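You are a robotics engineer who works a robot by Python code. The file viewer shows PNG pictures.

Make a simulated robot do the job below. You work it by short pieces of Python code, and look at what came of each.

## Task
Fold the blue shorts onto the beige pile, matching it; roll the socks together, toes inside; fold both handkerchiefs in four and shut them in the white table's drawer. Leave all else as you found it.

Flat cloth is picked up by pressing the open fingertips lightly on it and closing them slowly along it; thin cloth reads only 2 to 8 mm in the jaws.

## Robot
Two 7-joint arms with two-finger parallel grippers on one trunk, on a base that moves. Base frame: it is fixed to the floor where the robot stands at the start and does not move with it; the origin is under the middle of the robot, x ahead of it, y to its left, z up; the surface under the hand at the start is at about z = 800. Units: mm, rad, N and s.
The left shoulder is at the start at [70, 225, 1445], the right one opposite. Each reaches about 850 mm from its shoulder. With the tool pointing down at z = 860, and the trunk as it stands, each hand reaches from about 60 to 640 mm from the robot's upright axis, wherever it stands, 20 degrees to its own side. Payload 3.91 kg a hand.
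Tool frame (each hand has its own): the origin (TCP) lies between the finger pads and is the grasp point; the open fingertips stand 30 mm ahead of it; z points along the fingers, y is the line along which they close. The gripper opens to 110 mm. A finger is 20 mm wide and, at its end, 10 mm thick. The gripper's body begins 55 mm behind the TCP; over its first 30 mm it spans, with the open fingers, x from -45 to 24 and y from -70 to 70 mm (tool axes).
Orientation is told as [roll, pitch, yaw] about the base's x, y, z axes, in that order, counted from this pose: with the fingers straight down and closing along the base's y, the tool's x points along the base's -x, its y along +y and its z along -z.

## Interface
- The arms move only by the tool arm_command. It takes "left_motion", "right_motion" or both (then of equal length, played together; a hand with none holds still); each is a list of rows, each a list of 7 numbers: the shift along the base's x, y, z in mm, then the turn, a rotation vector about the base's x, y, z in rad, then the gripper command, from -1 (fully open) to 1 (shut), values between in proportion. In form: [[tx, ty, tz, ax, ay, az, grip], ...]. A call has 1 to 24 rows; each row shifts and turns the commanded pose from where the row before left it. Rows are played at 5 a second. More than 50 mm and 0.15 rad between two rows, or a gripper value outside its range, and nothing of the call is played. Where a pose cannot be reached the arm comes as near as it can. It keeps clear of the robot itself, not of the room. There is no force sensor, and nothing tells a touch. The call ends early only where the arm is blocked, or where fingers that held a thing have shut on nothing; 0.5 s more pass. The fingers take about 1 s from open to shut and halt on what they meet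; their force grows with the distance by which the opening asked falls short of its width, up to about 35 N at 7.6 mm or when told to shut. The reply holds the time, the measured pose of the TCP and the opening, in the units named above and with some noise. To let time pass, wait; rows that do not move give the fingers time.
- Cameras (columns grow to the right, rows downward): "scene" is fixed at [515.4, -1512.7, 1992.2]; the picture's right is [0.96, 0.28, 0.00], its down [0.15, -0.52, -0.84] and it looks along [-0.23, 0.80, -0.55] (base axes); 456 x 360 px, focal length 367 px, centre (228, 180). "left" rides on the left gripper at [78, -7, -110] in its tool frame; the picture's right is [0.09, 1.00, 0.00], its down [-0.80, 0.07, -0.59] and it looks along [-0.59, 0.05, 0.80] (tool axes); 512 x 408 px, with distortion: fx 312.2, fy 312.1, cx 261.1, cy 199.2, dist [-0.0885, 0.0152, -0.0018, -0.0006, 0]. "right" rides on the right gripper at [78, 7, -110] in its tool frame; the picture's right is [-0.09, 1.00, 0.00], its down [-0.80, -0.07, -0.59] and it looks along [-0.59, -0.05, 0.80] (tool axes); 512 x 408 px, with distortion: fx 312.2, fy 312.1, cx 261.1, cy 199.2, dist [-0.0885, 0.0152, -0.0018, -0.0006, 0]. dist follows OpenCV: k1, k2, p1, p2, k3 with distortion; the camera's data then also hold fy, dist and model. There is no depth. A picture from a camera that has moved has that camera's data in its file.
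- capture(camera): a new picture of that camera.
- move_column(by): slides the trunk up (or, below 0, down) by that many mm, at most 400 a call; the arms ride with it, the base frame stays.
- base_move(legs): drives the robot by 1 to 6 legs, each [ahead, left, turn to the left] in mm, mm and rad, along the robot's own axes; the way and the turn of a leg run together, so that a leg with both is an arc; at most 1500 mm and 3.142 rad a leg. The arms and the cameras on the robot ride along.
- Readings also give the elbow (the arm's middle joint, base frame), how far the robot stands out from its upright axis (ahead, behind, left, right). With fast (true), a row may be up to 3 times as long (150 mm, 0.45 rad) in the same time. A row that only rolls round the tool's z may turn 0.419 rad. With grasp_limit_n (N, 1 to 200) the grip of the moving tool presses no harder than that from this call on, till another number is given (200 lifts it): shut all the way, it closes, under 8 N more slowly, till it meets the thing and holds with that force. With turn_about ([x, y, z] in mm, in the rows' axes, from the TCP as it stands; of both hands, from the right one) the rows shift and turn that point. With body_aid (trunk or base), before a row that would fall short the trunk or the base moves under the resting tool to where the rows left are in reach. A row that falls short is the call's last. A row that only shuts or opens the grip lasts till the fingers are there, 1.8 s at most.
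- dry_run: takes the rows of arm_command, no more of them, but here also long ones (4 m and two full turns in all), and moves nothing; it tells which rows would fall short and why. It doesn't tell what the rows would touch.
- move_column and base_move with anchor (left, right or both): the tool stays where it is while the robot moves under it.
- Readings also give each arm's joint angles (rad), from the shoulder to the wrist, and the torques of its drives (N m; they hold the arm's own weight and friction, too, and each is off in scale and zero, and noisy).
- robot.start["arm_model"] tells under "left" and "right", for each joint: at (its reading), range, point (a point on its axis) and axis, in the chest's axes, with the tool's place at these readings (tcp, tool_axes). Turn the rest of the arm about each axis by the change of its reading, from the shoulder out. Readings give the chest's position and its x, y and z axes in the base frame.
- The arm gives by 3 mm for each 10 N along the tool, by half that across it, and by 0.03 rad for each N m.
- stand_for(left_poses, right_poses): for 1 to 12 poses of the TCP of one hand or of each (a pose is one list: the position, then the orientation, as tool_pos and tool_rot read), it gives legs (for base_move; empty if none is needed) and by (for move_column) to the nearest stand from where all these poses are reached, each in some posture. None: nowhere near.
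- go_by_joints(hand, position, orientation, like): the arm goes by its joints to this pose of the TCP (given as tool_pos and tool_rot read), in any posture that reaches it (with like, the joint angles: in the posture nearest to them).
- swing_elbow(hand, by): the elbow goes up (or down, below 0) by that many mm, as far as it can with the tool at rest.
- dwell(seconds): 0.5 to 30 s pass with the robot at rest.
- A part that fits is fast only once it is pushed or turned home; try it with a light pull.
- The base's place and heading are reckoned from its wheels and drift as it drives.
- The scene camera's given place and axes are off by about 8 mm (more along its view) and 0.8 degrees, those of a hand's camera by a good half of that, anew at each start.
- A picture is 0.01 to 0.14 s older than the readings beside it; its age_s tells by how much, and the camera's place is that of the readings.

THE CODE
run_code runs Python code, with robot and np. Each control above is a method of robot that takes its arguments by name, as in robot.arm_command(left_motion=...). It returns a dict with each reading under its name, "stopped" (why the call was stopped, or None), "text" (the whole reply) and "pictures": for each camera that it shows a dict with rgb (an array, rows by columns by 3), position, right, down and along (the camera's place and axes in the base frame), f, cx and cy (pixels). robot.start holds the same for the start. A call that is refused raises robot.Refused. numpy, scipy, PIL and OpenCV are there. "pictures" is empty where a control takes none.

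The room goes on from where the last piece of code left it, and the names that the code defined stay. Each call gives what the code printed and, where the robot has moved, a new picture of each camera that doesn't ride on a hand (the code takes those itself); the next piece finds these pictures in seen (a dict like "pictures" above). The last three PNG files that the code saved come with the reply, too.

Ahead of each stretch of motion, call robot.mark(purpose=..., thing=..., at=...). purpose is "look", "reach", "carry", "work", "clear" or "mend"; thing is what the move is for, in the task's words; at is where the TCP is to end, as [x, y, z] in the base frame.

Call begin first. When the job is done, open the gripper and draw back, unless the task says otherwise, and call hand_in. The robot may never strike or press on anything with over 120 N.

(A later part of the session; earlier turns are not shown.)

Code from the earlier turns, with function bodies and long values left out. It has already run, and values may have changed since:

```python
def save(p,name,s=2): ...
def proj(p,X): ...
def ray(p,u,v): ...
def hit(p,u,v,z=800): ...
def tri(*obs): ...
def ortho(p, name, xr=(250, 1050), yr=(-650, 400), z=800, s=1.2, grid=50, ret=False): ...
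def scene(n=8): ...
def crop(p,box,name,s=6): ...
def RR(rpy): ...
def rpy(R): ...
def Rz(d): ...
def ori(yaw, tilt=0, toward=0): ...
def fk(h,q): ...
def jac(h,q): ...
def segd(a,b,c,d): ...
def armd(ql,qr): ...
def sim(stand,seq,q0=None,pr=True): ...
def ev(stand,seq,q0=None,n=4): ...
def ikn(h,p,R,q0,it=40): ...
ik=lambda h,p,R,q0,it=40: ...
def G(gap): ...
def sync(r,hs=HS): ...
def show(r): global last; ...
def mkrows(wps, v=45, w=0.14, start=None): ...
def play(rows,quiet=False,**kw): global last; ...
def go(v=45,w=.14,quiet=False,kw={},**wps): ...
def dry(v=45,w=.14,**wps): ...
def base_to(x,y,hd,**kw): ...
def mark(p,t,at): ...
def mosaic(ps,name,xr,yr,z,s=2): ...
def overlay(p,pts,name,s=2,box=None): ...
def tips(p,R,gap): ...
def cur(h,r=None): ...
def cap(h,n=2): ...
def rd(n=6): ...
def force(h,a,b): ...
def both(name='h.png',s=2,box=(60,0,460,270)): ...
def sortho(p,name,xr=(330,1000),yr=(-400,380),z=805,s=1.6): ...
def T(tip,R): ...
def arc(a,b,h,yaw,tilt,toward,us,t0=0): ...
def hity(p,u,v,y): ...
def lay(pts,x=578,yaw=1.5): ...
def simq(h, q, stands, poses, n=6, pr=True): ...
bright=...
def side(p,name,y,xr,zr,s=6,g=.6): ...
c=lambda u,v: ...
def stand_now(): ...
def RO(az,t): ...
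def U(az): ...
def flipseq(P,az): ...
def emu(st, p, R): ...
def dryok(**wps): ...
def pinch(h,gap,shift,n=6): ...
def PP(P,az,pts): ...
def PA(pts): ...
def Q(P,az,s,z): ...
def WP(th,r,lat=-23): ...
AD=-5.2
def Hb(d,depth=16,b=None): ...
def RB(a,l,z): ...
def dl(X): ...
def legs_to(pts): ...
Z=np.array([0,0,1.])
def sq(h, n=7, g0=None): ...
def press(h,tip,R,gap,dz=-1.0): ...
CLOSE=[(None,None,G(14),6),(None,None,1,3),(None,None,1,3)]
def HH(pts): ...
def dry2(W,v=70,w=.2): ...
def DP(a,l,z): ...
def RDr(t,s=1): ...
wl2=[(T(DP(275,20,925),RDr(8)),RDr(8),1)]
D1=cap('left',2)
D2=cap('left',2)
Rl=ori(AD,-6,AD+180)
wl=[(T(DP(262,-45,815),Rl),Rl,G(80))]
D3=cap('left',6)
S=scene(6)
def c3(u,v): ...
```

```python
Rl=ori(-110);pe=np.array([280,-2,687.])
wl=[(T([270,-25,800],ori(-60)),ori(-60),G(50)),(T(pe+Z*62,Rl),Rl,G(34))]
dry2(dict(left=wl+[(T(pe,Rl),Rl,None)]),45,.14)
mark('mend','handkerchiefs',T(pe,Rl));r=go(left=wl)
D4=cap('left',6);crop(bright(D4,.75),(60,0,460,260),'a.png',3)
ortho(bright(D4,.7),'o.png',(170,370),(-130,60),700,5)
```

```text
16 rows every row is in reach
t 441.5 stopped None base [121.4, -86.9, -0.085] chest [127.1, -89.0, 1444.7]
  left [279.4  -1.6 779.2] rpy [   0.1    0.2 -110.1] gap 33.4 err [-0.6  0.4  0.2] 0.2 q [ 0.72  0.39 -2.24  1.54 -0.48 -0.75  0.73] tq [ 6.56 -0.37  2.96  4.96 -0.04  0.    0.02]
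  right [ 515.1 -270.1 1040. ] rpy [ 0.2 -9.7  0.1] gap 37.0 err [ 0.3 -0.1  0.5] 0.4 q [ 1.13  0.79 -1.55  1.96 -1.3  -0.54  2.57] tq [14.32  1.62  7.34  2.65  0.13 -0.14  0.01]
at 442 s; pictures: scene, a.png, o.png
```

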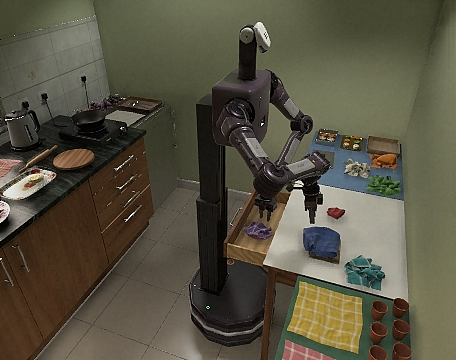

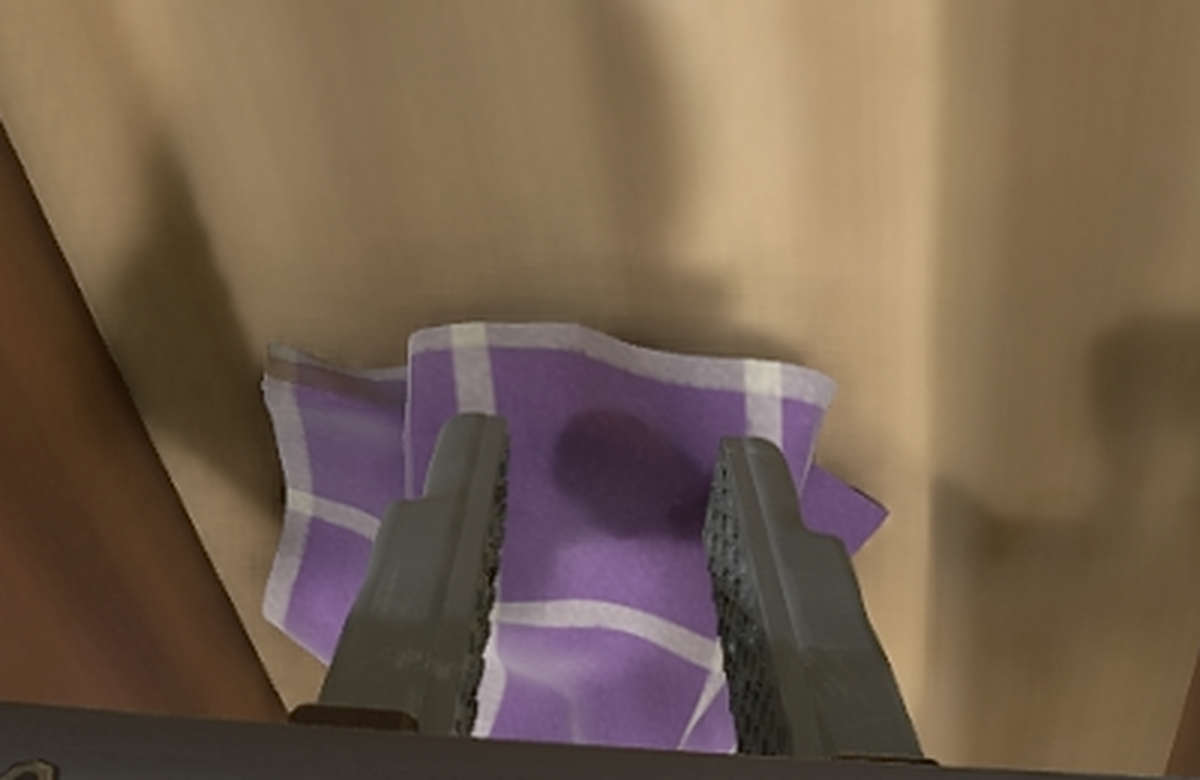

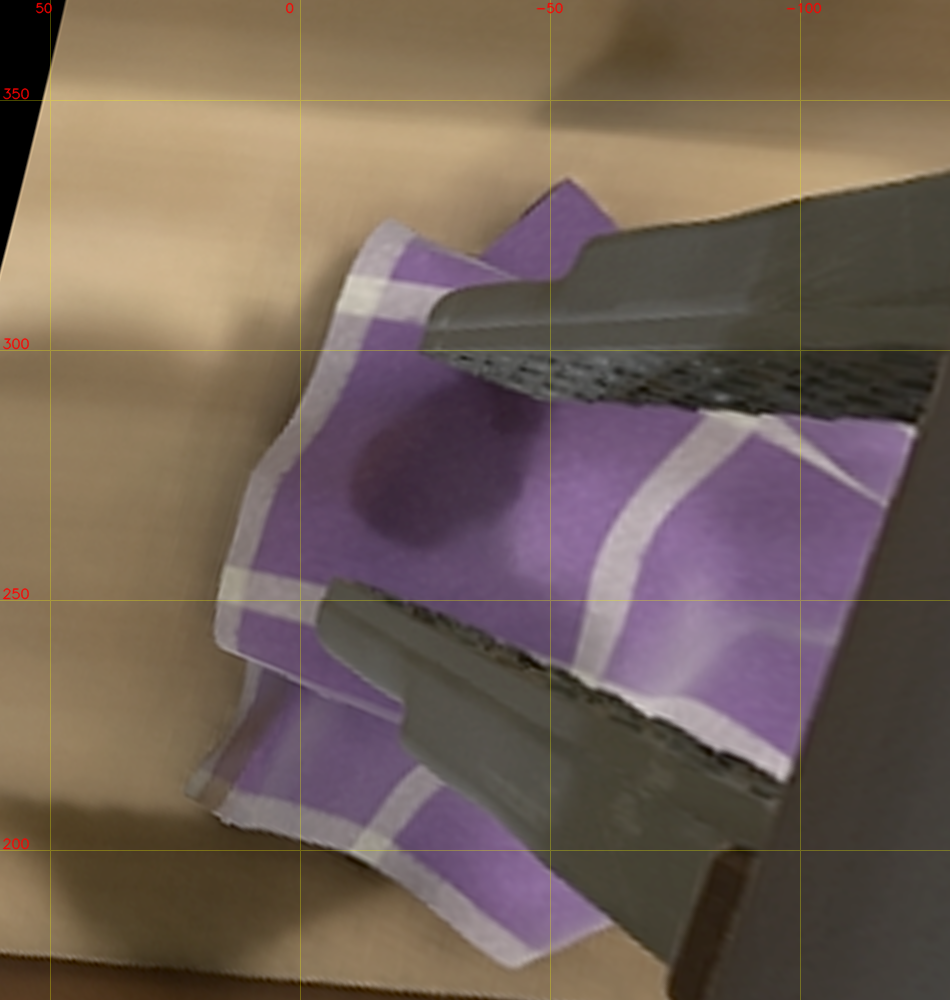

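```python
Rl=ori(-111);pe=np.array([279.5,-6.5,687.5])
r0=go(left=[(T(pe+Z*25,Rl),Rl,G(36)),(T(pe+Z*8,Rl),Rl,G(36),2)],v=25)
r1=press('left',pe,Rl,36,-1.0)
D5=cap('left',4);crop(bright(D5,.7),(110,30,410,240),'a.png',4)
```

```text
t 443.2 stopped None base [121.4, -86.9, -0.085] chest [127.1, -89.1, 1444.6]
  left [278.9  -6.  726.4] rpy [  -0.1   -0.1 -111. ] gap 35.4 err [-0.6  0.5  0.9] 0.2 q [ 0.6   0.31 -2.21  1.29 -0.39 -0.65  0.6 ] tq [ 5.02 -1.2   2.63  4.1  -0.11 -0.08 -0.01]
  right [ 515.2 -270.2 1040. ] rpy [ 0.2 -9.7  0.1] gap 37.0 err [ 0.4 -0.2  0.5] 0.4 q [ 1.13  0.79 -1.55  1.96 -1.3  -0.54  2.57] tq [13.91  1.66  7.19  2.6   0.15 -0.12  0.01]
t 444.1 stopped None base [121.4, -86.9, -0.085] chest [126.5, -89.3, 1444.8]
  left [279.   -6.5 717.9] rpy [   0.    -0.1 -111.1] gap 35.4 err [-1.1  0.5  2.3] 0.1 q [ 0.58  0.29 -2.21  1.24 -0.38 -0.63  0.59] tq [ 5.67 -0.08  1.82  3.37  0.11 -0.14 -0.06]
  right [ 514.8 -270.4 1040.3] rpy [ 0.2 -9.7  0.1] gap 37.0 err [ 0.  -0.4  0.8] 0.4 q [ 1.13  0.79 -1.55  1.96 -1.3  -0.54  2.57] tq [13.66  1.2   7.11  2.22  0.23 -0.13 -0.06]
[ 0.65  1.6  -0.45]
at 444 s; pictures: scene, a.png
```

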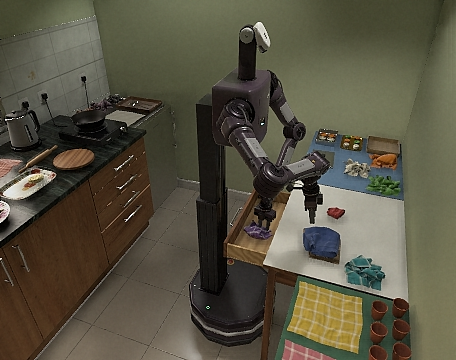

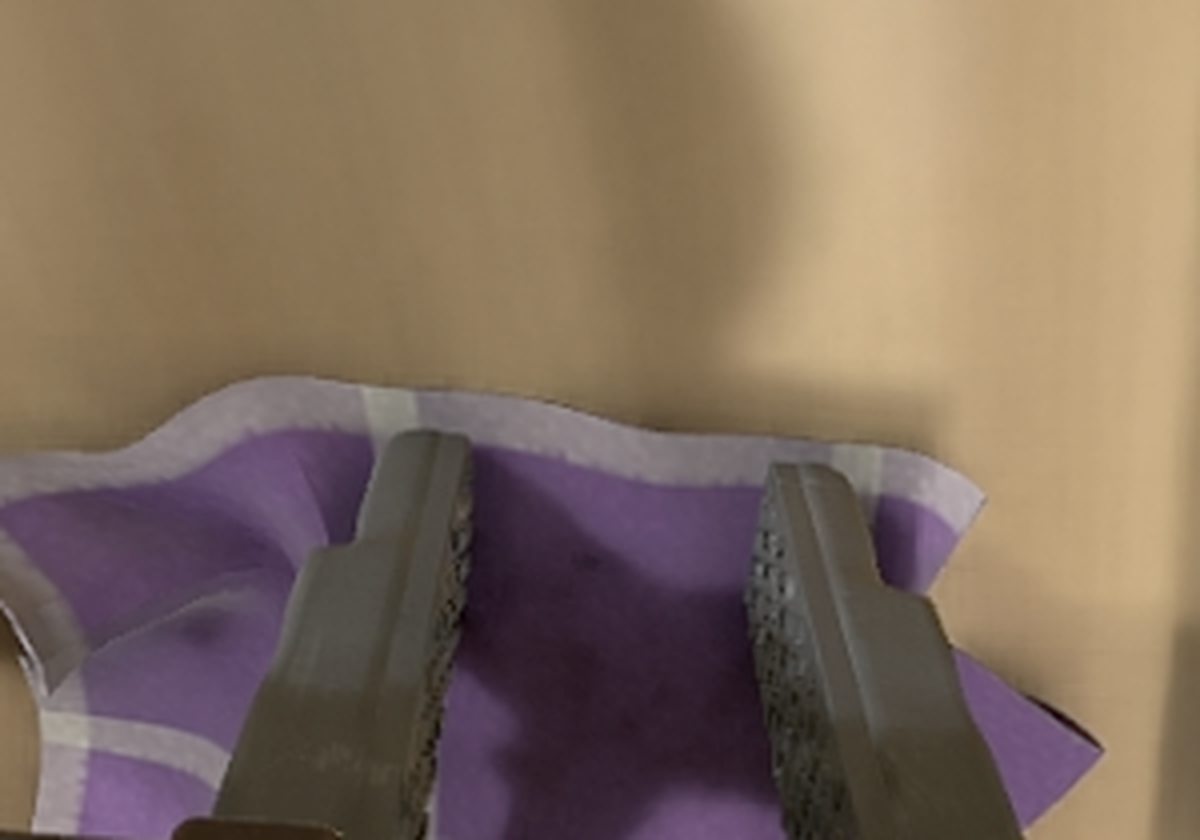

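```python
r1=go(left=CLOSE);print(force('left',r0,r1))
if r1['left_finger_gap']>1:
    Rh=ori(-100)
    r=go(left=[(T(pe+[0,0,25],Rl),Rl,1),(T(pe+[-3,0,110],Rh),Rh,1)],v=25)
    D5=cap('left',3);crop(bright(D5,.7),(60,0,460,260),'a.png',3)
    S=scene(4);crop(S,(215,170,315,270),'s.png',7)
```

```text
t 448.9 stopped None base [121.4, -86.9, -0.085] chest [126.5, -89.3, 1444.6]
  left [278.4  -7.  718. ] rpy [   0.    -0.1 -111.1] gap 2.4 err [-1.7  0.   2.4] 0.1 q [ 0.58  0.29 -2.21  1.24 -0.38 -0.64  0.58] tq [ 5.51 -0.38  2.13  2.61  0.23 -0.13  0.  ]
  right [ 515.  -270.3 1040.1] rpy [ 0.2 -9.7  0.1] gap 37.0 err [ 0.2 -0.3  0.6] 0.4 q [ 1.13  0.79 -1.55  1.96 -1.3  -0.54  2.57] tq [14.23  1.72  7.17  2.44  0.15 -0.14 -0.02]
[ 1.12  0.2  -5.73]
t 450.7 stopped None base [121.4, -86.9, -0.085] chest [127.2, -89.0, 1444.1]
  left [276.4  -6.4 828.1] rpy [   0.    -0.1 -100.1] gap 2.4 err [-0.1  0.1  0.6] 0.1 q [ 0.67  0.53 -2.05  1.74 -0.61 -0.89  0.84] tq [ 5.03  0.09  2.81  5.53  0.1   0.03 -0.02]
  right [ 515.3 -270.2 1040.1] rpy [ 0.2 -9.7  0.1] gap 37.0 err [ 0.5 -0.2  0.6] 0.4 q [ 1.13  0.79 -1.55  1.96 -1.3  -0.54  2.57] tq [14.12  1.19  7.13  2.42  0.13 -0.16  0.02]
at 451 s; pictures: scene, a.png, s.png
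```

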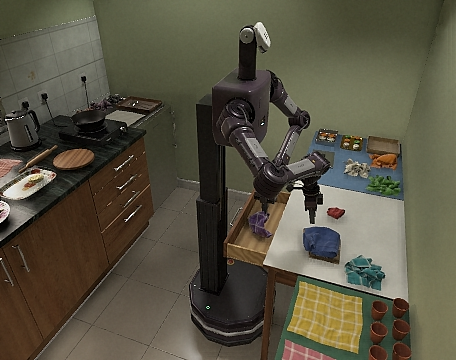

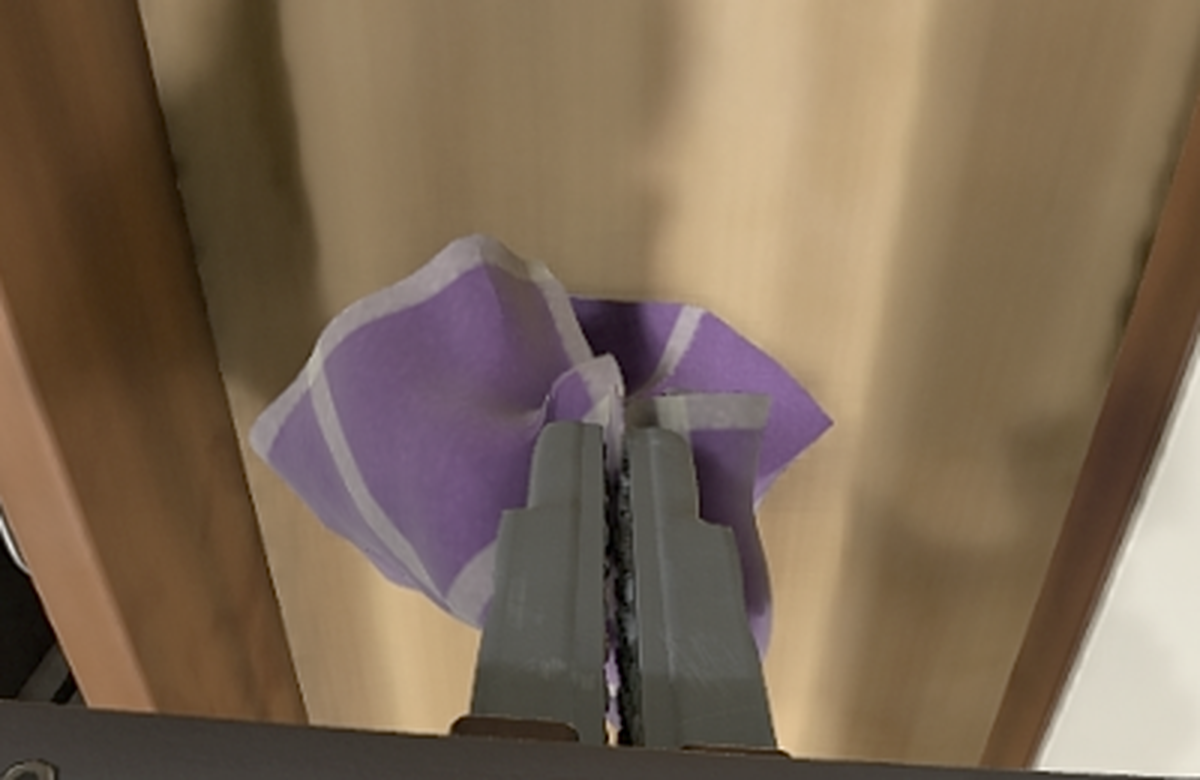

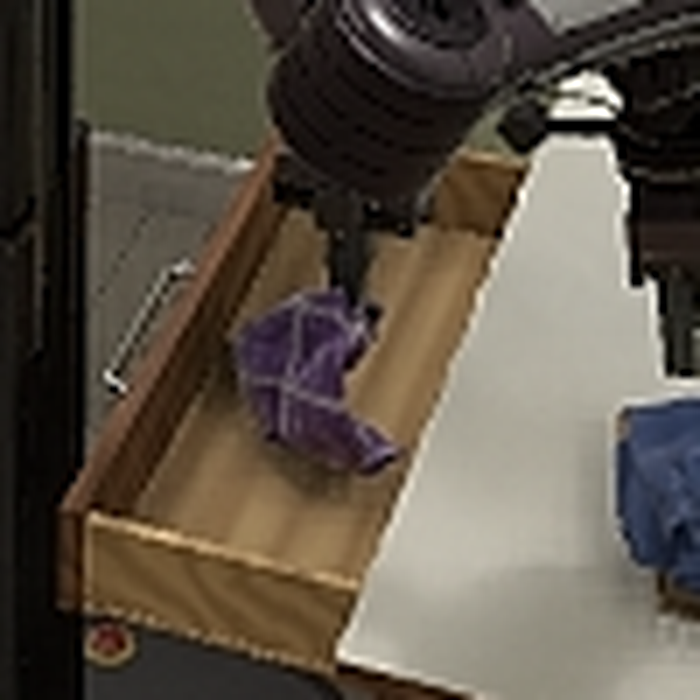

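```python
Rh=ori(-95)
wl=[(T(DP(276,40,880),Rh),Rh,1),(T(DP(272,190,945),Rh),Rh,1)]
dry2(dict(left=wl),45,.14)
r=go(left=wl,v=28)
D5=cap('left',3);crop(bright(D5,.7),(60,0,460,260),'a.png',3)
S=scene(6);crop(S,(225,150,305,250),'s.png',9)
```

```text
6 rows every row is in reach
t 453.4 stopped None base [121.4, -86.9, -0.085] chest [126.5, -87.5, 1444.3]
  left [287.9 166.2 975.4] rpy [  0.1   0.1 -95.1] gap 2.4 err [-0.2  1.6  0.4] 0.2 q [ 0.92  1.46 -2.12  2.36 -0.53 -0.79  0.45] tq [ 1.88  4.86  1.61  4.98  0.04 -0.12  0.05]
  right [ 515.4 -269.2 1040.1] rpy [ 0.1 -9.7  0.1] gap 37.0 err [0.6 0.8 0.6] 0.4 q [ 1.13  0.79 -1.55  1.96 -1.3  -0.54  2.56] tq [14.45  1.17  7.38  2.26  0.17 -0.08 -0.03]
at 454 s; pictures: scene, a.png, s.png
```

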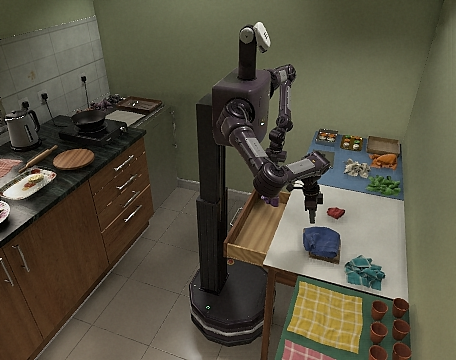

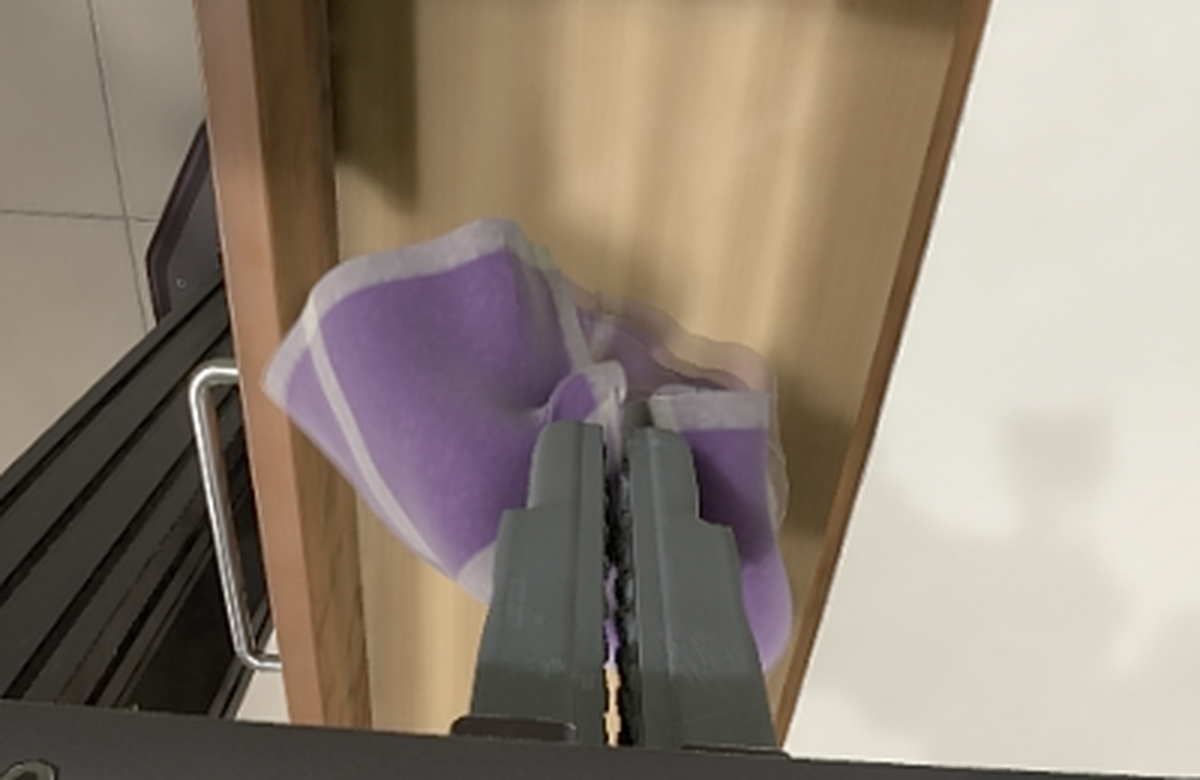

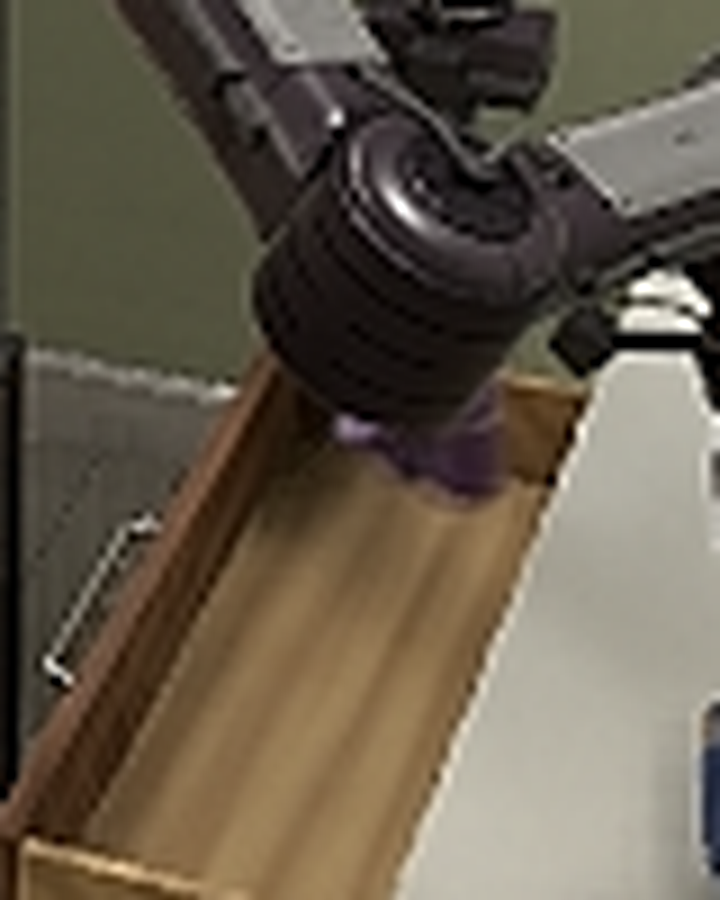

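```python
D5=cap('left',1);crop(bright(D5,.7),(120,40,380,250),'a.png',4)
for z in (720,740):print(z,[dl(hit(D5,60+u/3,v/3,z)) for u,v in [(580,295),(765,365)]])
print([dl(hit(D5,60+u/3,v/3,930)) for u,v in [(765,395),(500,222),(268,385)]])
wl=[(T(DP(266,180,905),Rh),Rh,1),(T(DP(266,125,850),Rh),Rh,1),(T(DP(266,55,795),Rh),Rh,1)]
dry2(dict(left=wl),30,.14)
```

```text
720 [array([265. , 147.7]), array([343.1, 125.5])]
740 [array([264.9, 154.3]), array([338.8, 133.4])]
[array([298.1, 202.5]), array([250.1, 228.3]), array([209.5, 196.8])]
8 rows every row is in reach
at 457 s; pictures: scene, a.png
```

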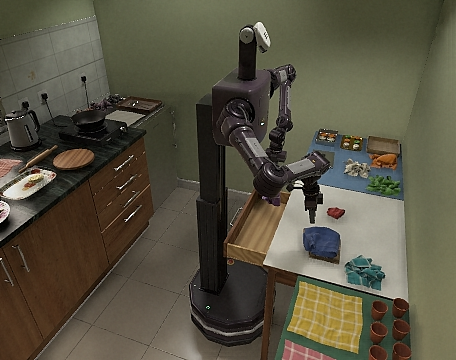

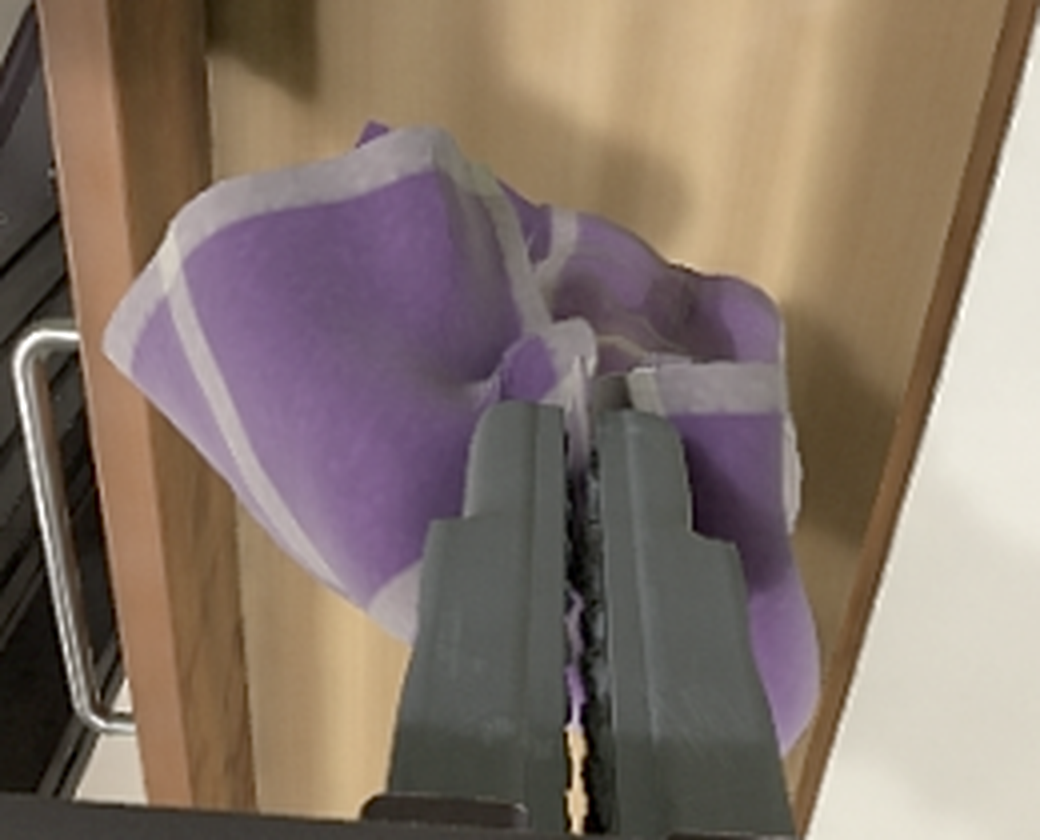

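```python
Rh=ori(-88)
wl=[(T(DP(258,192,905),Rh),Rh,1),(T(DP(258,135,850),Rh),Rh,1),(T(DP(260,60,795),Rh),Rh,1)]
mark('work','handkerchiefs',wl[-1][0]);r=go(left=wl,v=22,quiet=True)
S=scene(4);crop(S,(225,170,305,250),'s.png',9)
r=go(left=[(T(DP(262,95,775),Rh),Rh,1),(T(DP(262,120,755),Rh),Rh,1)],v=20)
D5=cap('left',3);crop(bright(D5,.7),(60,0,460,260),'a.png',3)
S=scene(6);crop(S,(225,170,305,250),'s2.png',9)
```

```text
t 461.6 stopped None base [121.4, -86.9, -0.085] chest [126.9, -88.2, 1444.3]
  left [271.1  96.9 784.3] rpy [  0.    0.1 -88.2] gap 2.2 err [-0.7  1.1 -0.7] 0.2 q [ 0.56  0.78 -2.08  1.67 -0.24 -0.74  0.64] tq [ 3.46  4.27  1.54  5.01 -0.12 -0.02  0.03]
  right [ 515.2 -269.6 1040.2] rpy [ 0.2 -9.7  0.1] gap 37.0 err [0.4 0.4 0.7] 0.4 q [ 1.13  0.79 -1.55  1.96 -1.3  -0.54  2.57] tq [14.21  1.28  7.11  2.35  0.12 -0.14  0.  ]
at 462 s; pictures: scene, s.png, a.png, s2.png
```

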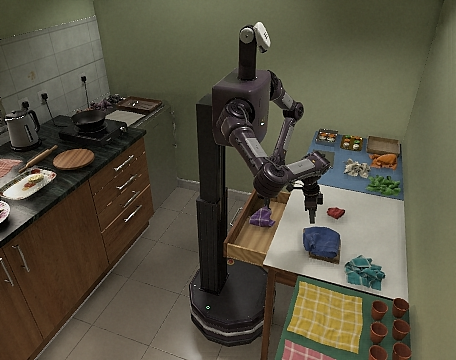

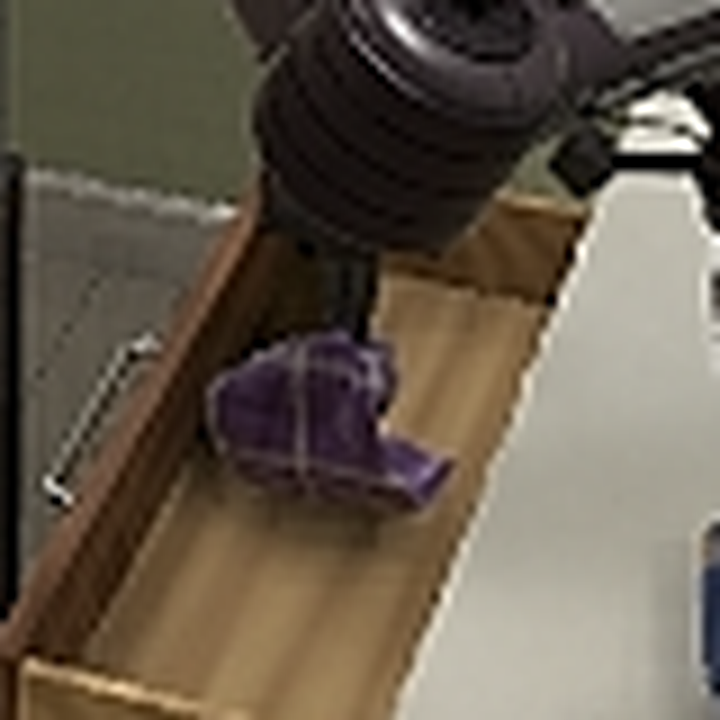

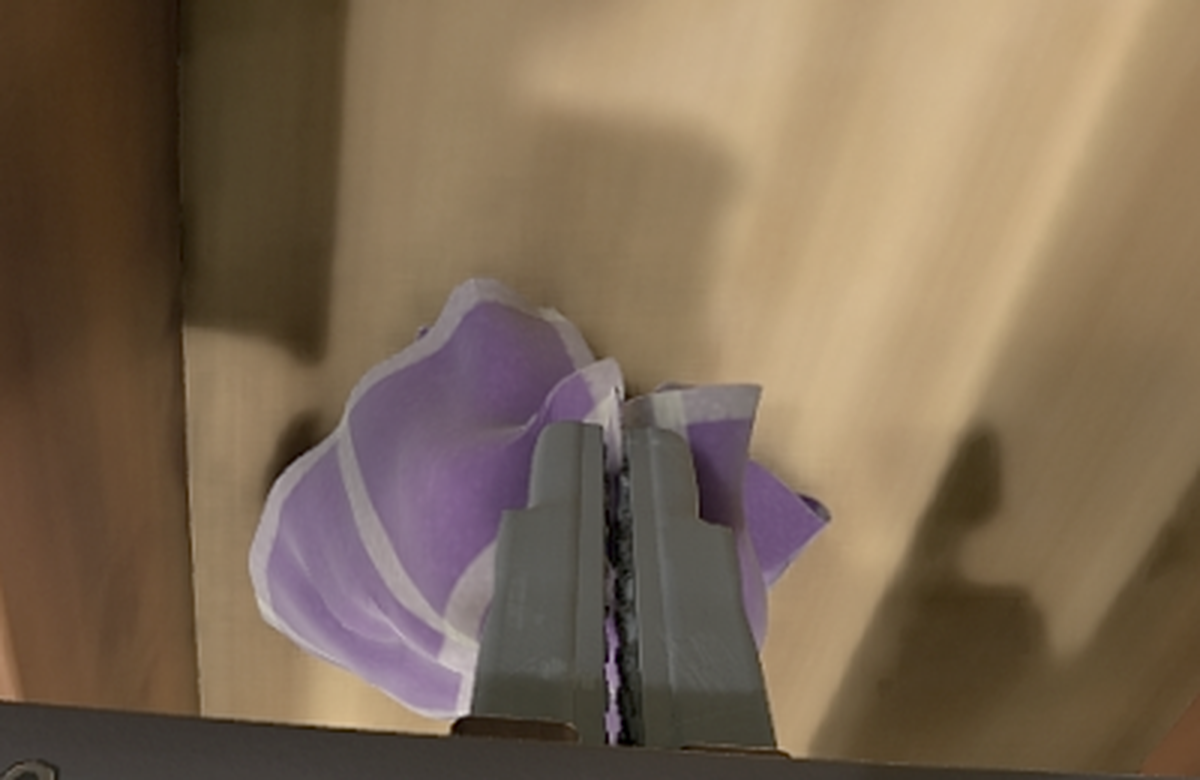

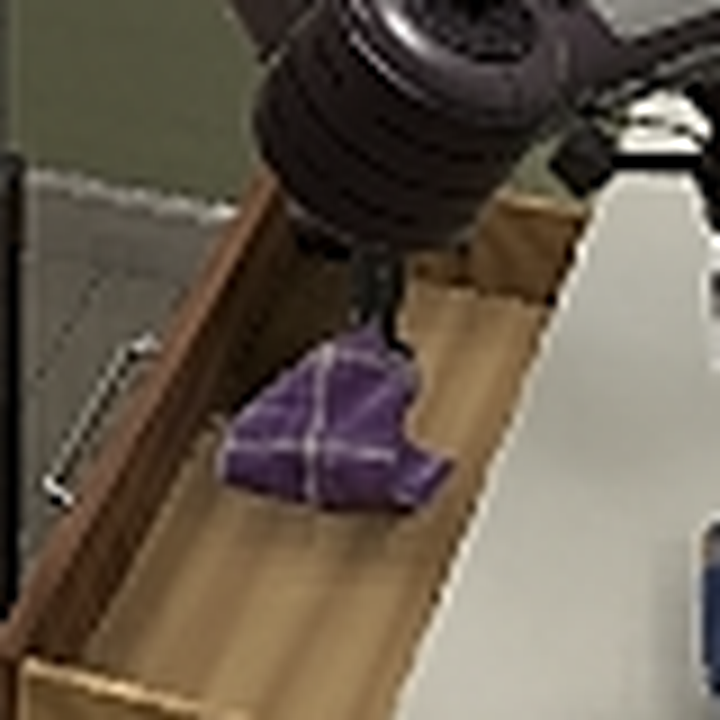

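```python
print(dl(hit(D5,60+830/3,515/3,690)),dl(hit(D5,60+422/3,330/3,690)))
Rk=ori(-92,25,AD-90)
wl=[(T(DP(260,60,800),ori(-90,10,AD-90)),ori(-90,10,AD-90),1),(T(DP(256,-55,795),Rk),Rk,1)]
dry2(dict(left=wl),30,.14)
r=go(left=wl,v=25)
D6=cap('left',3);crop(bright(D6,.7),(60,0,460,260),'a.png',3)
S=scene(6);crop(S,(225,180,305,260),'s2.png',9)
```

```text
[326.9  88.3] [219.6 114.8]
8 rows every row is in reach
t 464.1 stopped None base [121.4, -86.9, -0.085] chest [126.7, -89.8, 1443.8]
  left [247.7 -89.8 821.9] rpy [  1.3  24.9 -91.8] gap 2.2 err [-1.1  0.8 -0.3] 0.2 q [ 0.1   0.03 -1.32  1.16 -1.16 -1.59  0.94] tq [ 2.61 -5.84  0.47  6.39 -0.28 -0.22  0.05]
  right [ 515.4 -270.2 1040. ] rpy [ 0.2 -9.7  0.1] gap 37.0 err [ 0.6 -0.2  0.5] 0.4 q [ 1.13  0.79 -1.55  1.96 -1.3  -0.54  2.57] tq [14.54  1.84  7.27  2.72  0.13 -0.17 -0.01]
at 464 s; pictures: scene, a.png, s2.png
```

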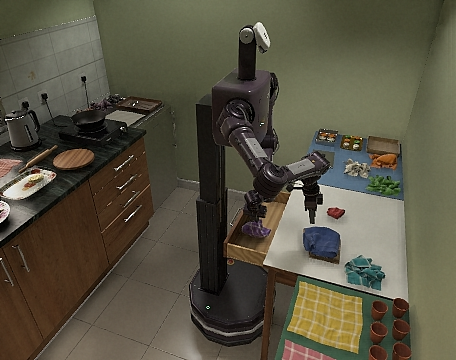

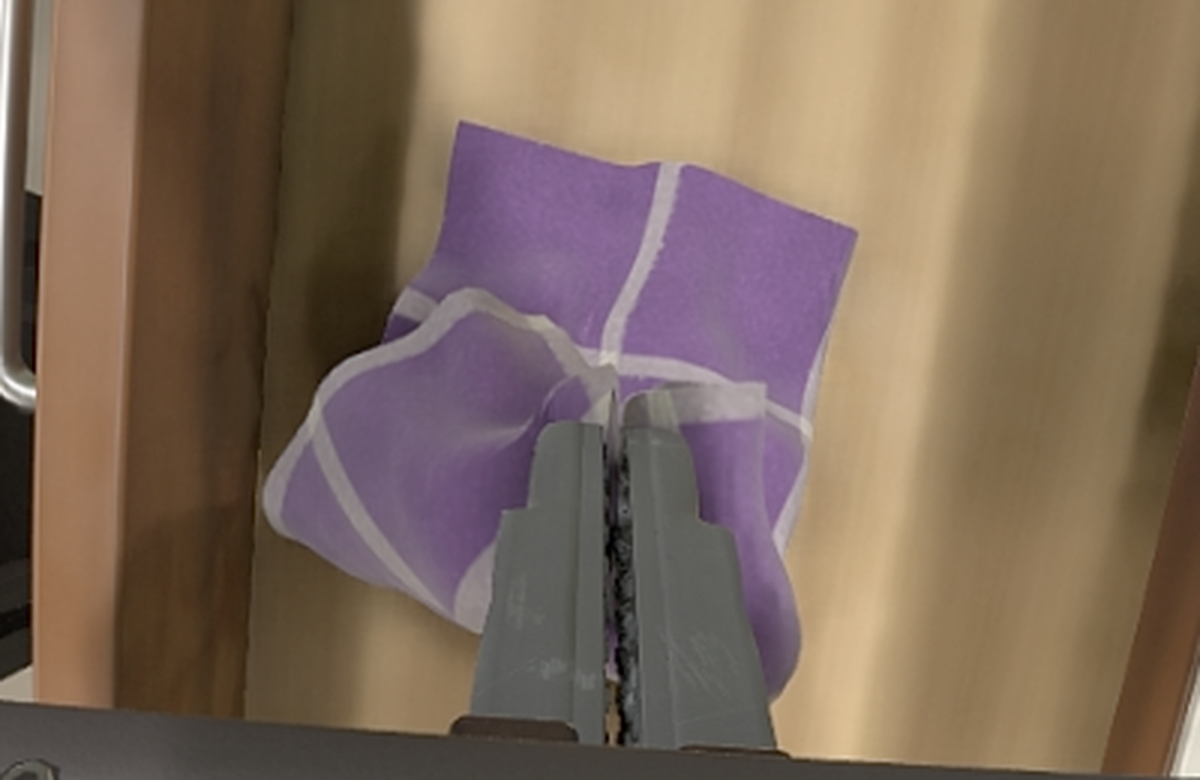

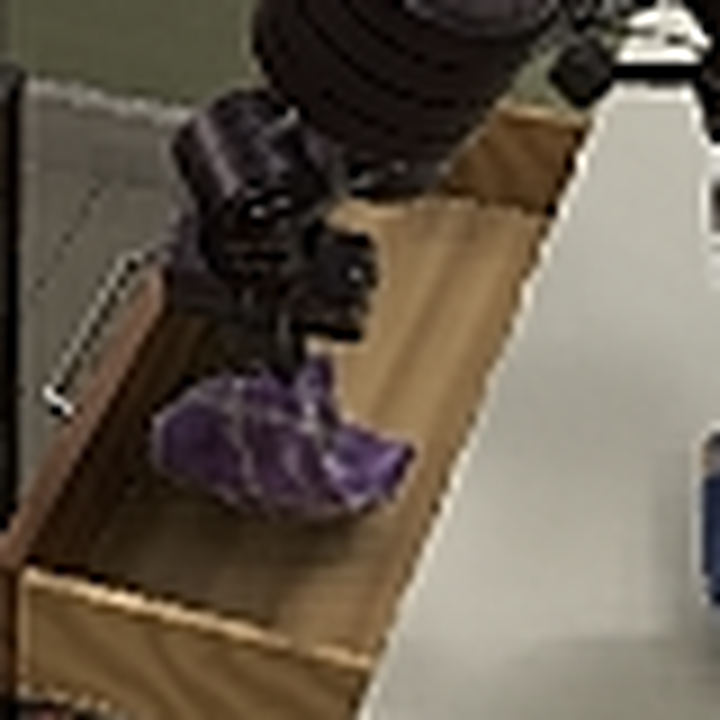

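```python
Rk=ori(-95,25,AD+90)
wl=[(T(DP(265,20,880),ori(-93)),ori(-93),1),(T(DP(275,70,940),Rk),Rk,1)]
dry2(dict(left=wl),30,.14)
mark('mend','handkerchiefs',wl[-1][0]);r=go(left=wl,v=25)
D6=cap('left',1);crop(bright(D6,.6),(100,0,420,260),'a.png',4)
```

```text
9 rows every row is in reach
t 466.8 stopped None base [121.4, -86.9, -0.085] chest [126.8, -87.9, 1444.1]
  left [280.5  59.  966.5] rpy [ -0.2 -25.1 -95.1] gap 2.2 err [-0.9  1.6 -0.7] 0.2 q [ 0.4   1.35 -1.67  2.29 -0.3  -0.45  0.28] tq [2.5  6.08 1.96 6.06 0.12 0.3  0.04]
  right [ 515.5 -269.4 1040.1] rpy [ 0.1 -9.7  0.1] gap 37.0 err [0.7 0.6 0.6] 0.4 q [ 1.13  0.79 -1.55  1.96 -1.3  -0.54  2.57] tq [14.43  1.55  7.22  2.68  0.15 -0.13  0.04]
at 467 s; pictures: scene, a.png
```

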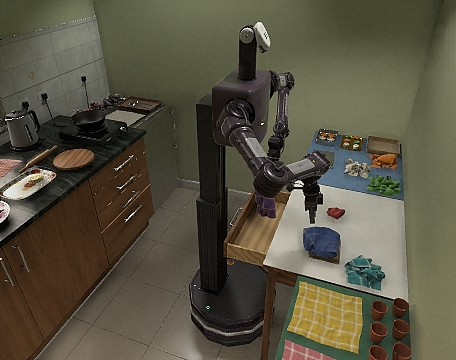

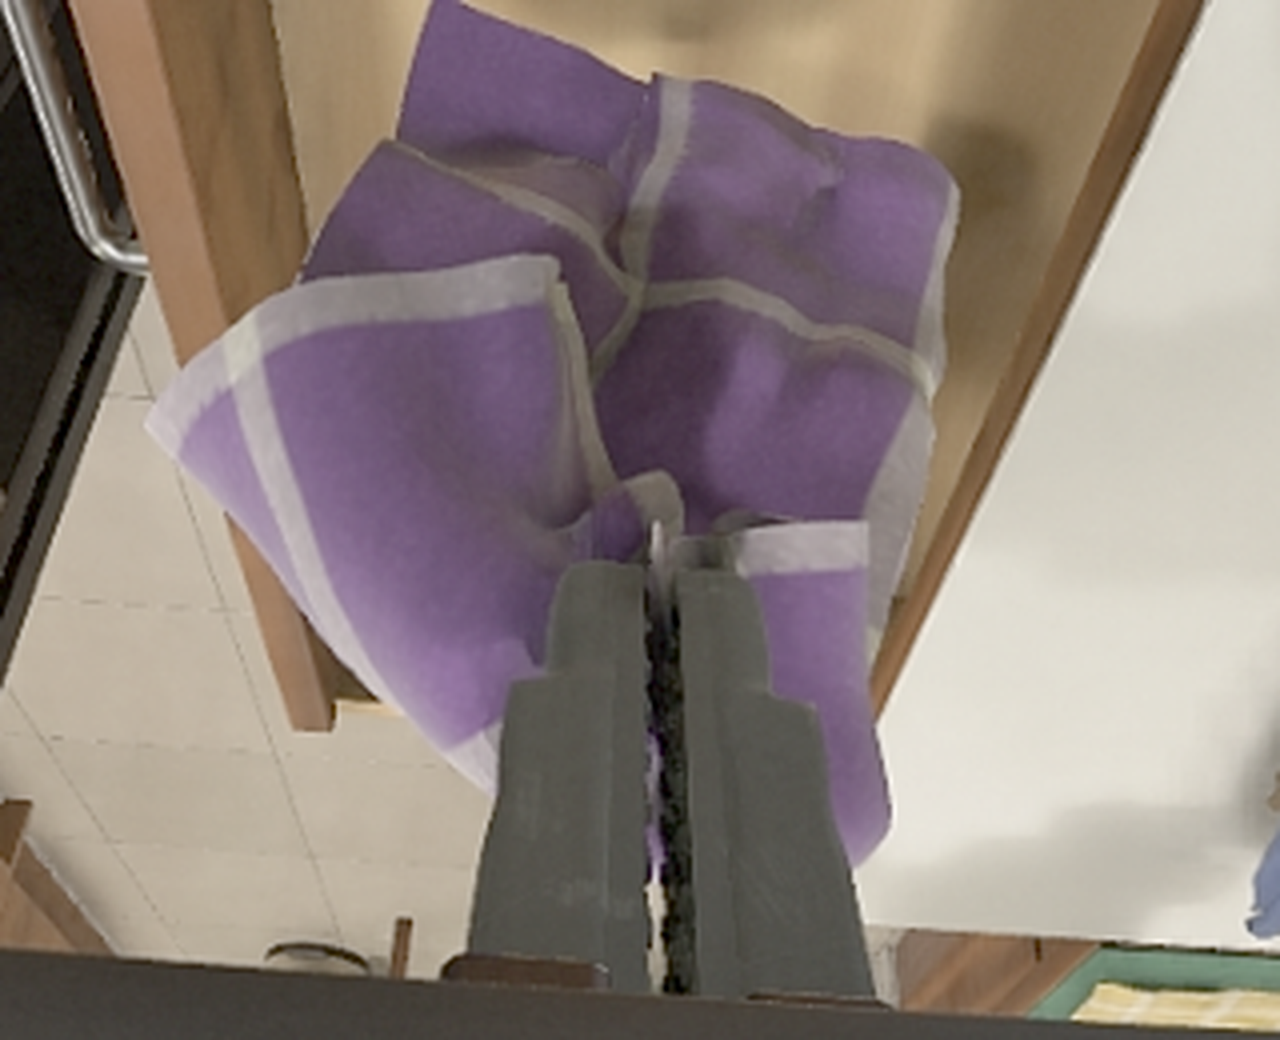

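```python
def Rk(y,t): return ori(y,t,AD+90)
wl=[(T(DP(262,228,925),Rk(-85,12)),Rk(-85,12),1),(T(DP(260,205,885),Rk(-83,8)),Rk(-83,8),1),(T(DP(260,150,835),Rk(-83,0)),Rk(-83,0),1),(T(DP(262,85,790),Rk(-85,-8)),Rk(-85,-8),1),(T(DP(262,60,775),Rk(-88,-12)),Rk(-88,-12),1)]
dry2(dict(left=wl),30,.14)
mark('work','handkerchiefs',wl[-1][0]);r=go(left=wl,v=24)
D6=cap('left',3);crop(bright(D6,.7),(60,0,460,260),'a.png',3)
ortho(bright(D6,.7),'o.png',(150,390),(-50,200),690,4)
S=scene(6);crop(S,(225,170,305,250),'s2.png',9)
```

```text
16 rows every row is in reach
t 474.1 stopped None base [121.4, -86.9, -0.085] chest [126.6, -89.3, 1444.3]
  left [264.5  29.6 804.4] rpy [  1.3  11.9 -87.6] gap 2.2 err [-1.3 -0.2  0.1] 0.3 q [ 0.23  0.59 -1.58  1.62 -0.61 -1.18  0.65] tq [ 3.24  0.88  1.48  5.88 -0.1  -0.15 -0.04]
  right [ 515.1 -270.4 1040.1] rpy [ 0.2 -9.7  0.1] gap 37.0 err [ 0.3 -0.4  0.6] 0.4 q [ 1.13  0.79 -1.55  1.96 -1.3  -0.54  2.57] tq [14.01  1.89  7.34  2.62  0.21 -0.12 -0.05]
at 474 s; pictures: scene, a.png, o.png, s2.png
```

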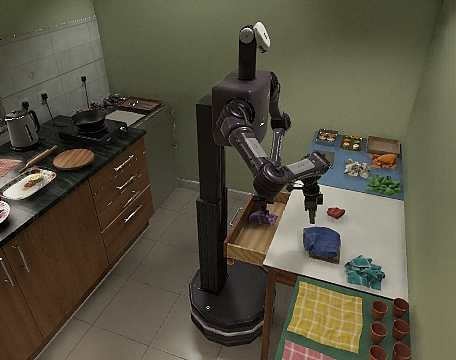

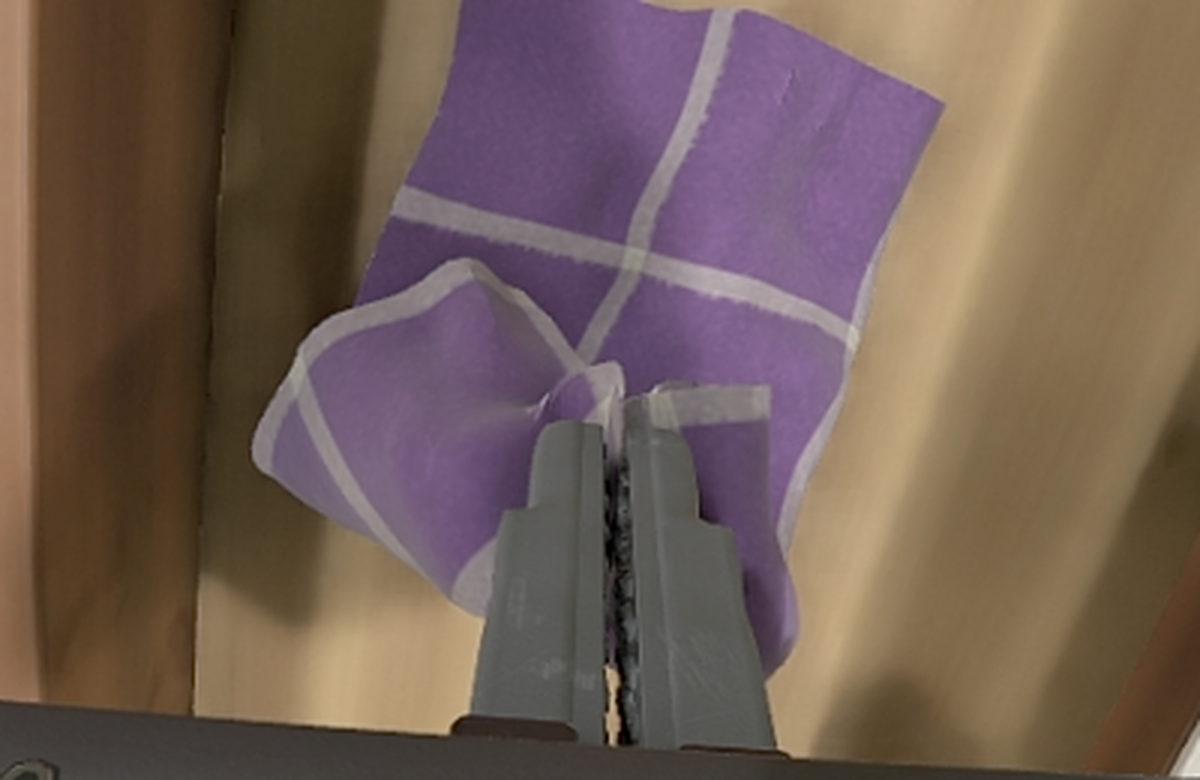

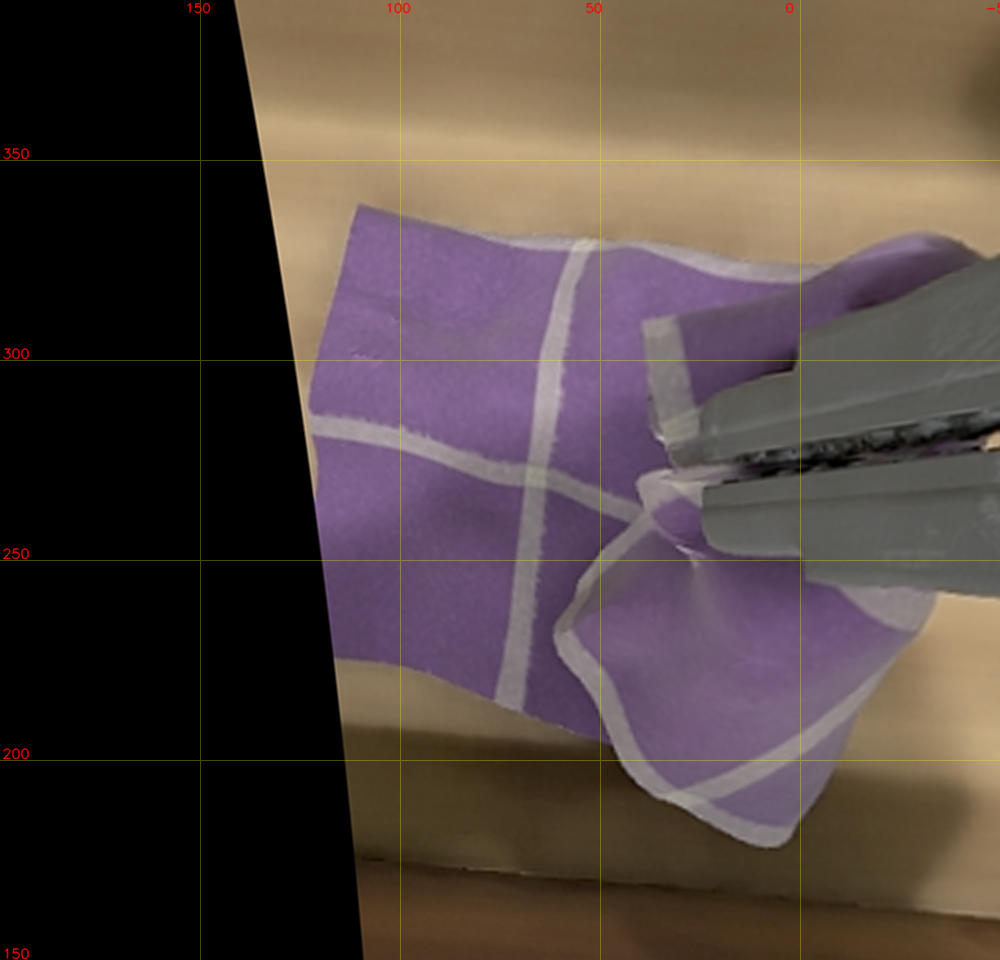

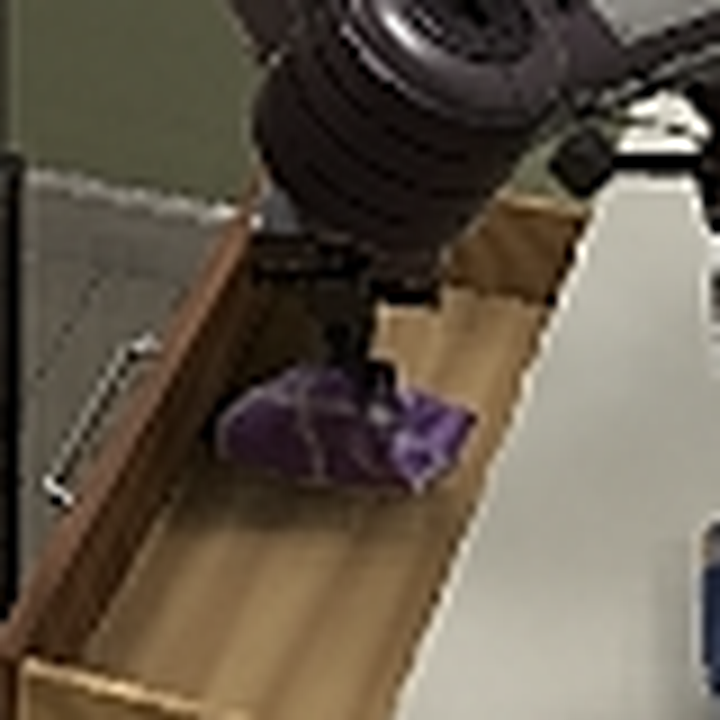

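```python
Rl=ori(-100)
wl=[(T([277,68,762],Rk(-93,-5)),Rk(-93,-5),1),(T([288,95,738],Rk(-98,3)),Rk(-98,3),1),(T([292,105,715],Rk(-100,4)),Rk(-100,4),1)]
dry2(dict(left=wl),20,.1)
r=go(left=wl,v=16)
D6=cap('left',4);crop(bright(D6,.7),(60,0,460,260),'a.png',3)
S=scene(6);crop(S,(225,170,305,250),'s2.png',9)
```

```text
7 rows every row is in reach
t 476.2 stopped None base [121.4, -86.9, -0.085] chest [127.0, -88.1, 1444.8]
  left [290.9 107.3 744.6] rpy [   0.1   -4.2 -100. ] gap 2.4 err [-1.3  0.2 -0.3] 0.3 q [ 0.42  0.78 -1.9   1.48 -0.19 -0.55  0.26] tq [ 3.51  4.92  1.68  4.39 -0.04 -0.09 -0.01]
  right [ 515.3 -269.5 1040.2] rpy [ 0.2 -9.7  0.1] gap 37.0 err [0.5 0.5 0.7] 0.4 q [ 1.13  0.79 -1.55  1.96 -1.3  -0.54  2.56] tq [14.15  1.56  7.09  2.53  0.15 -0.18  0.  ]
at 476 s; pictures: scene, a.png, s2.png
```

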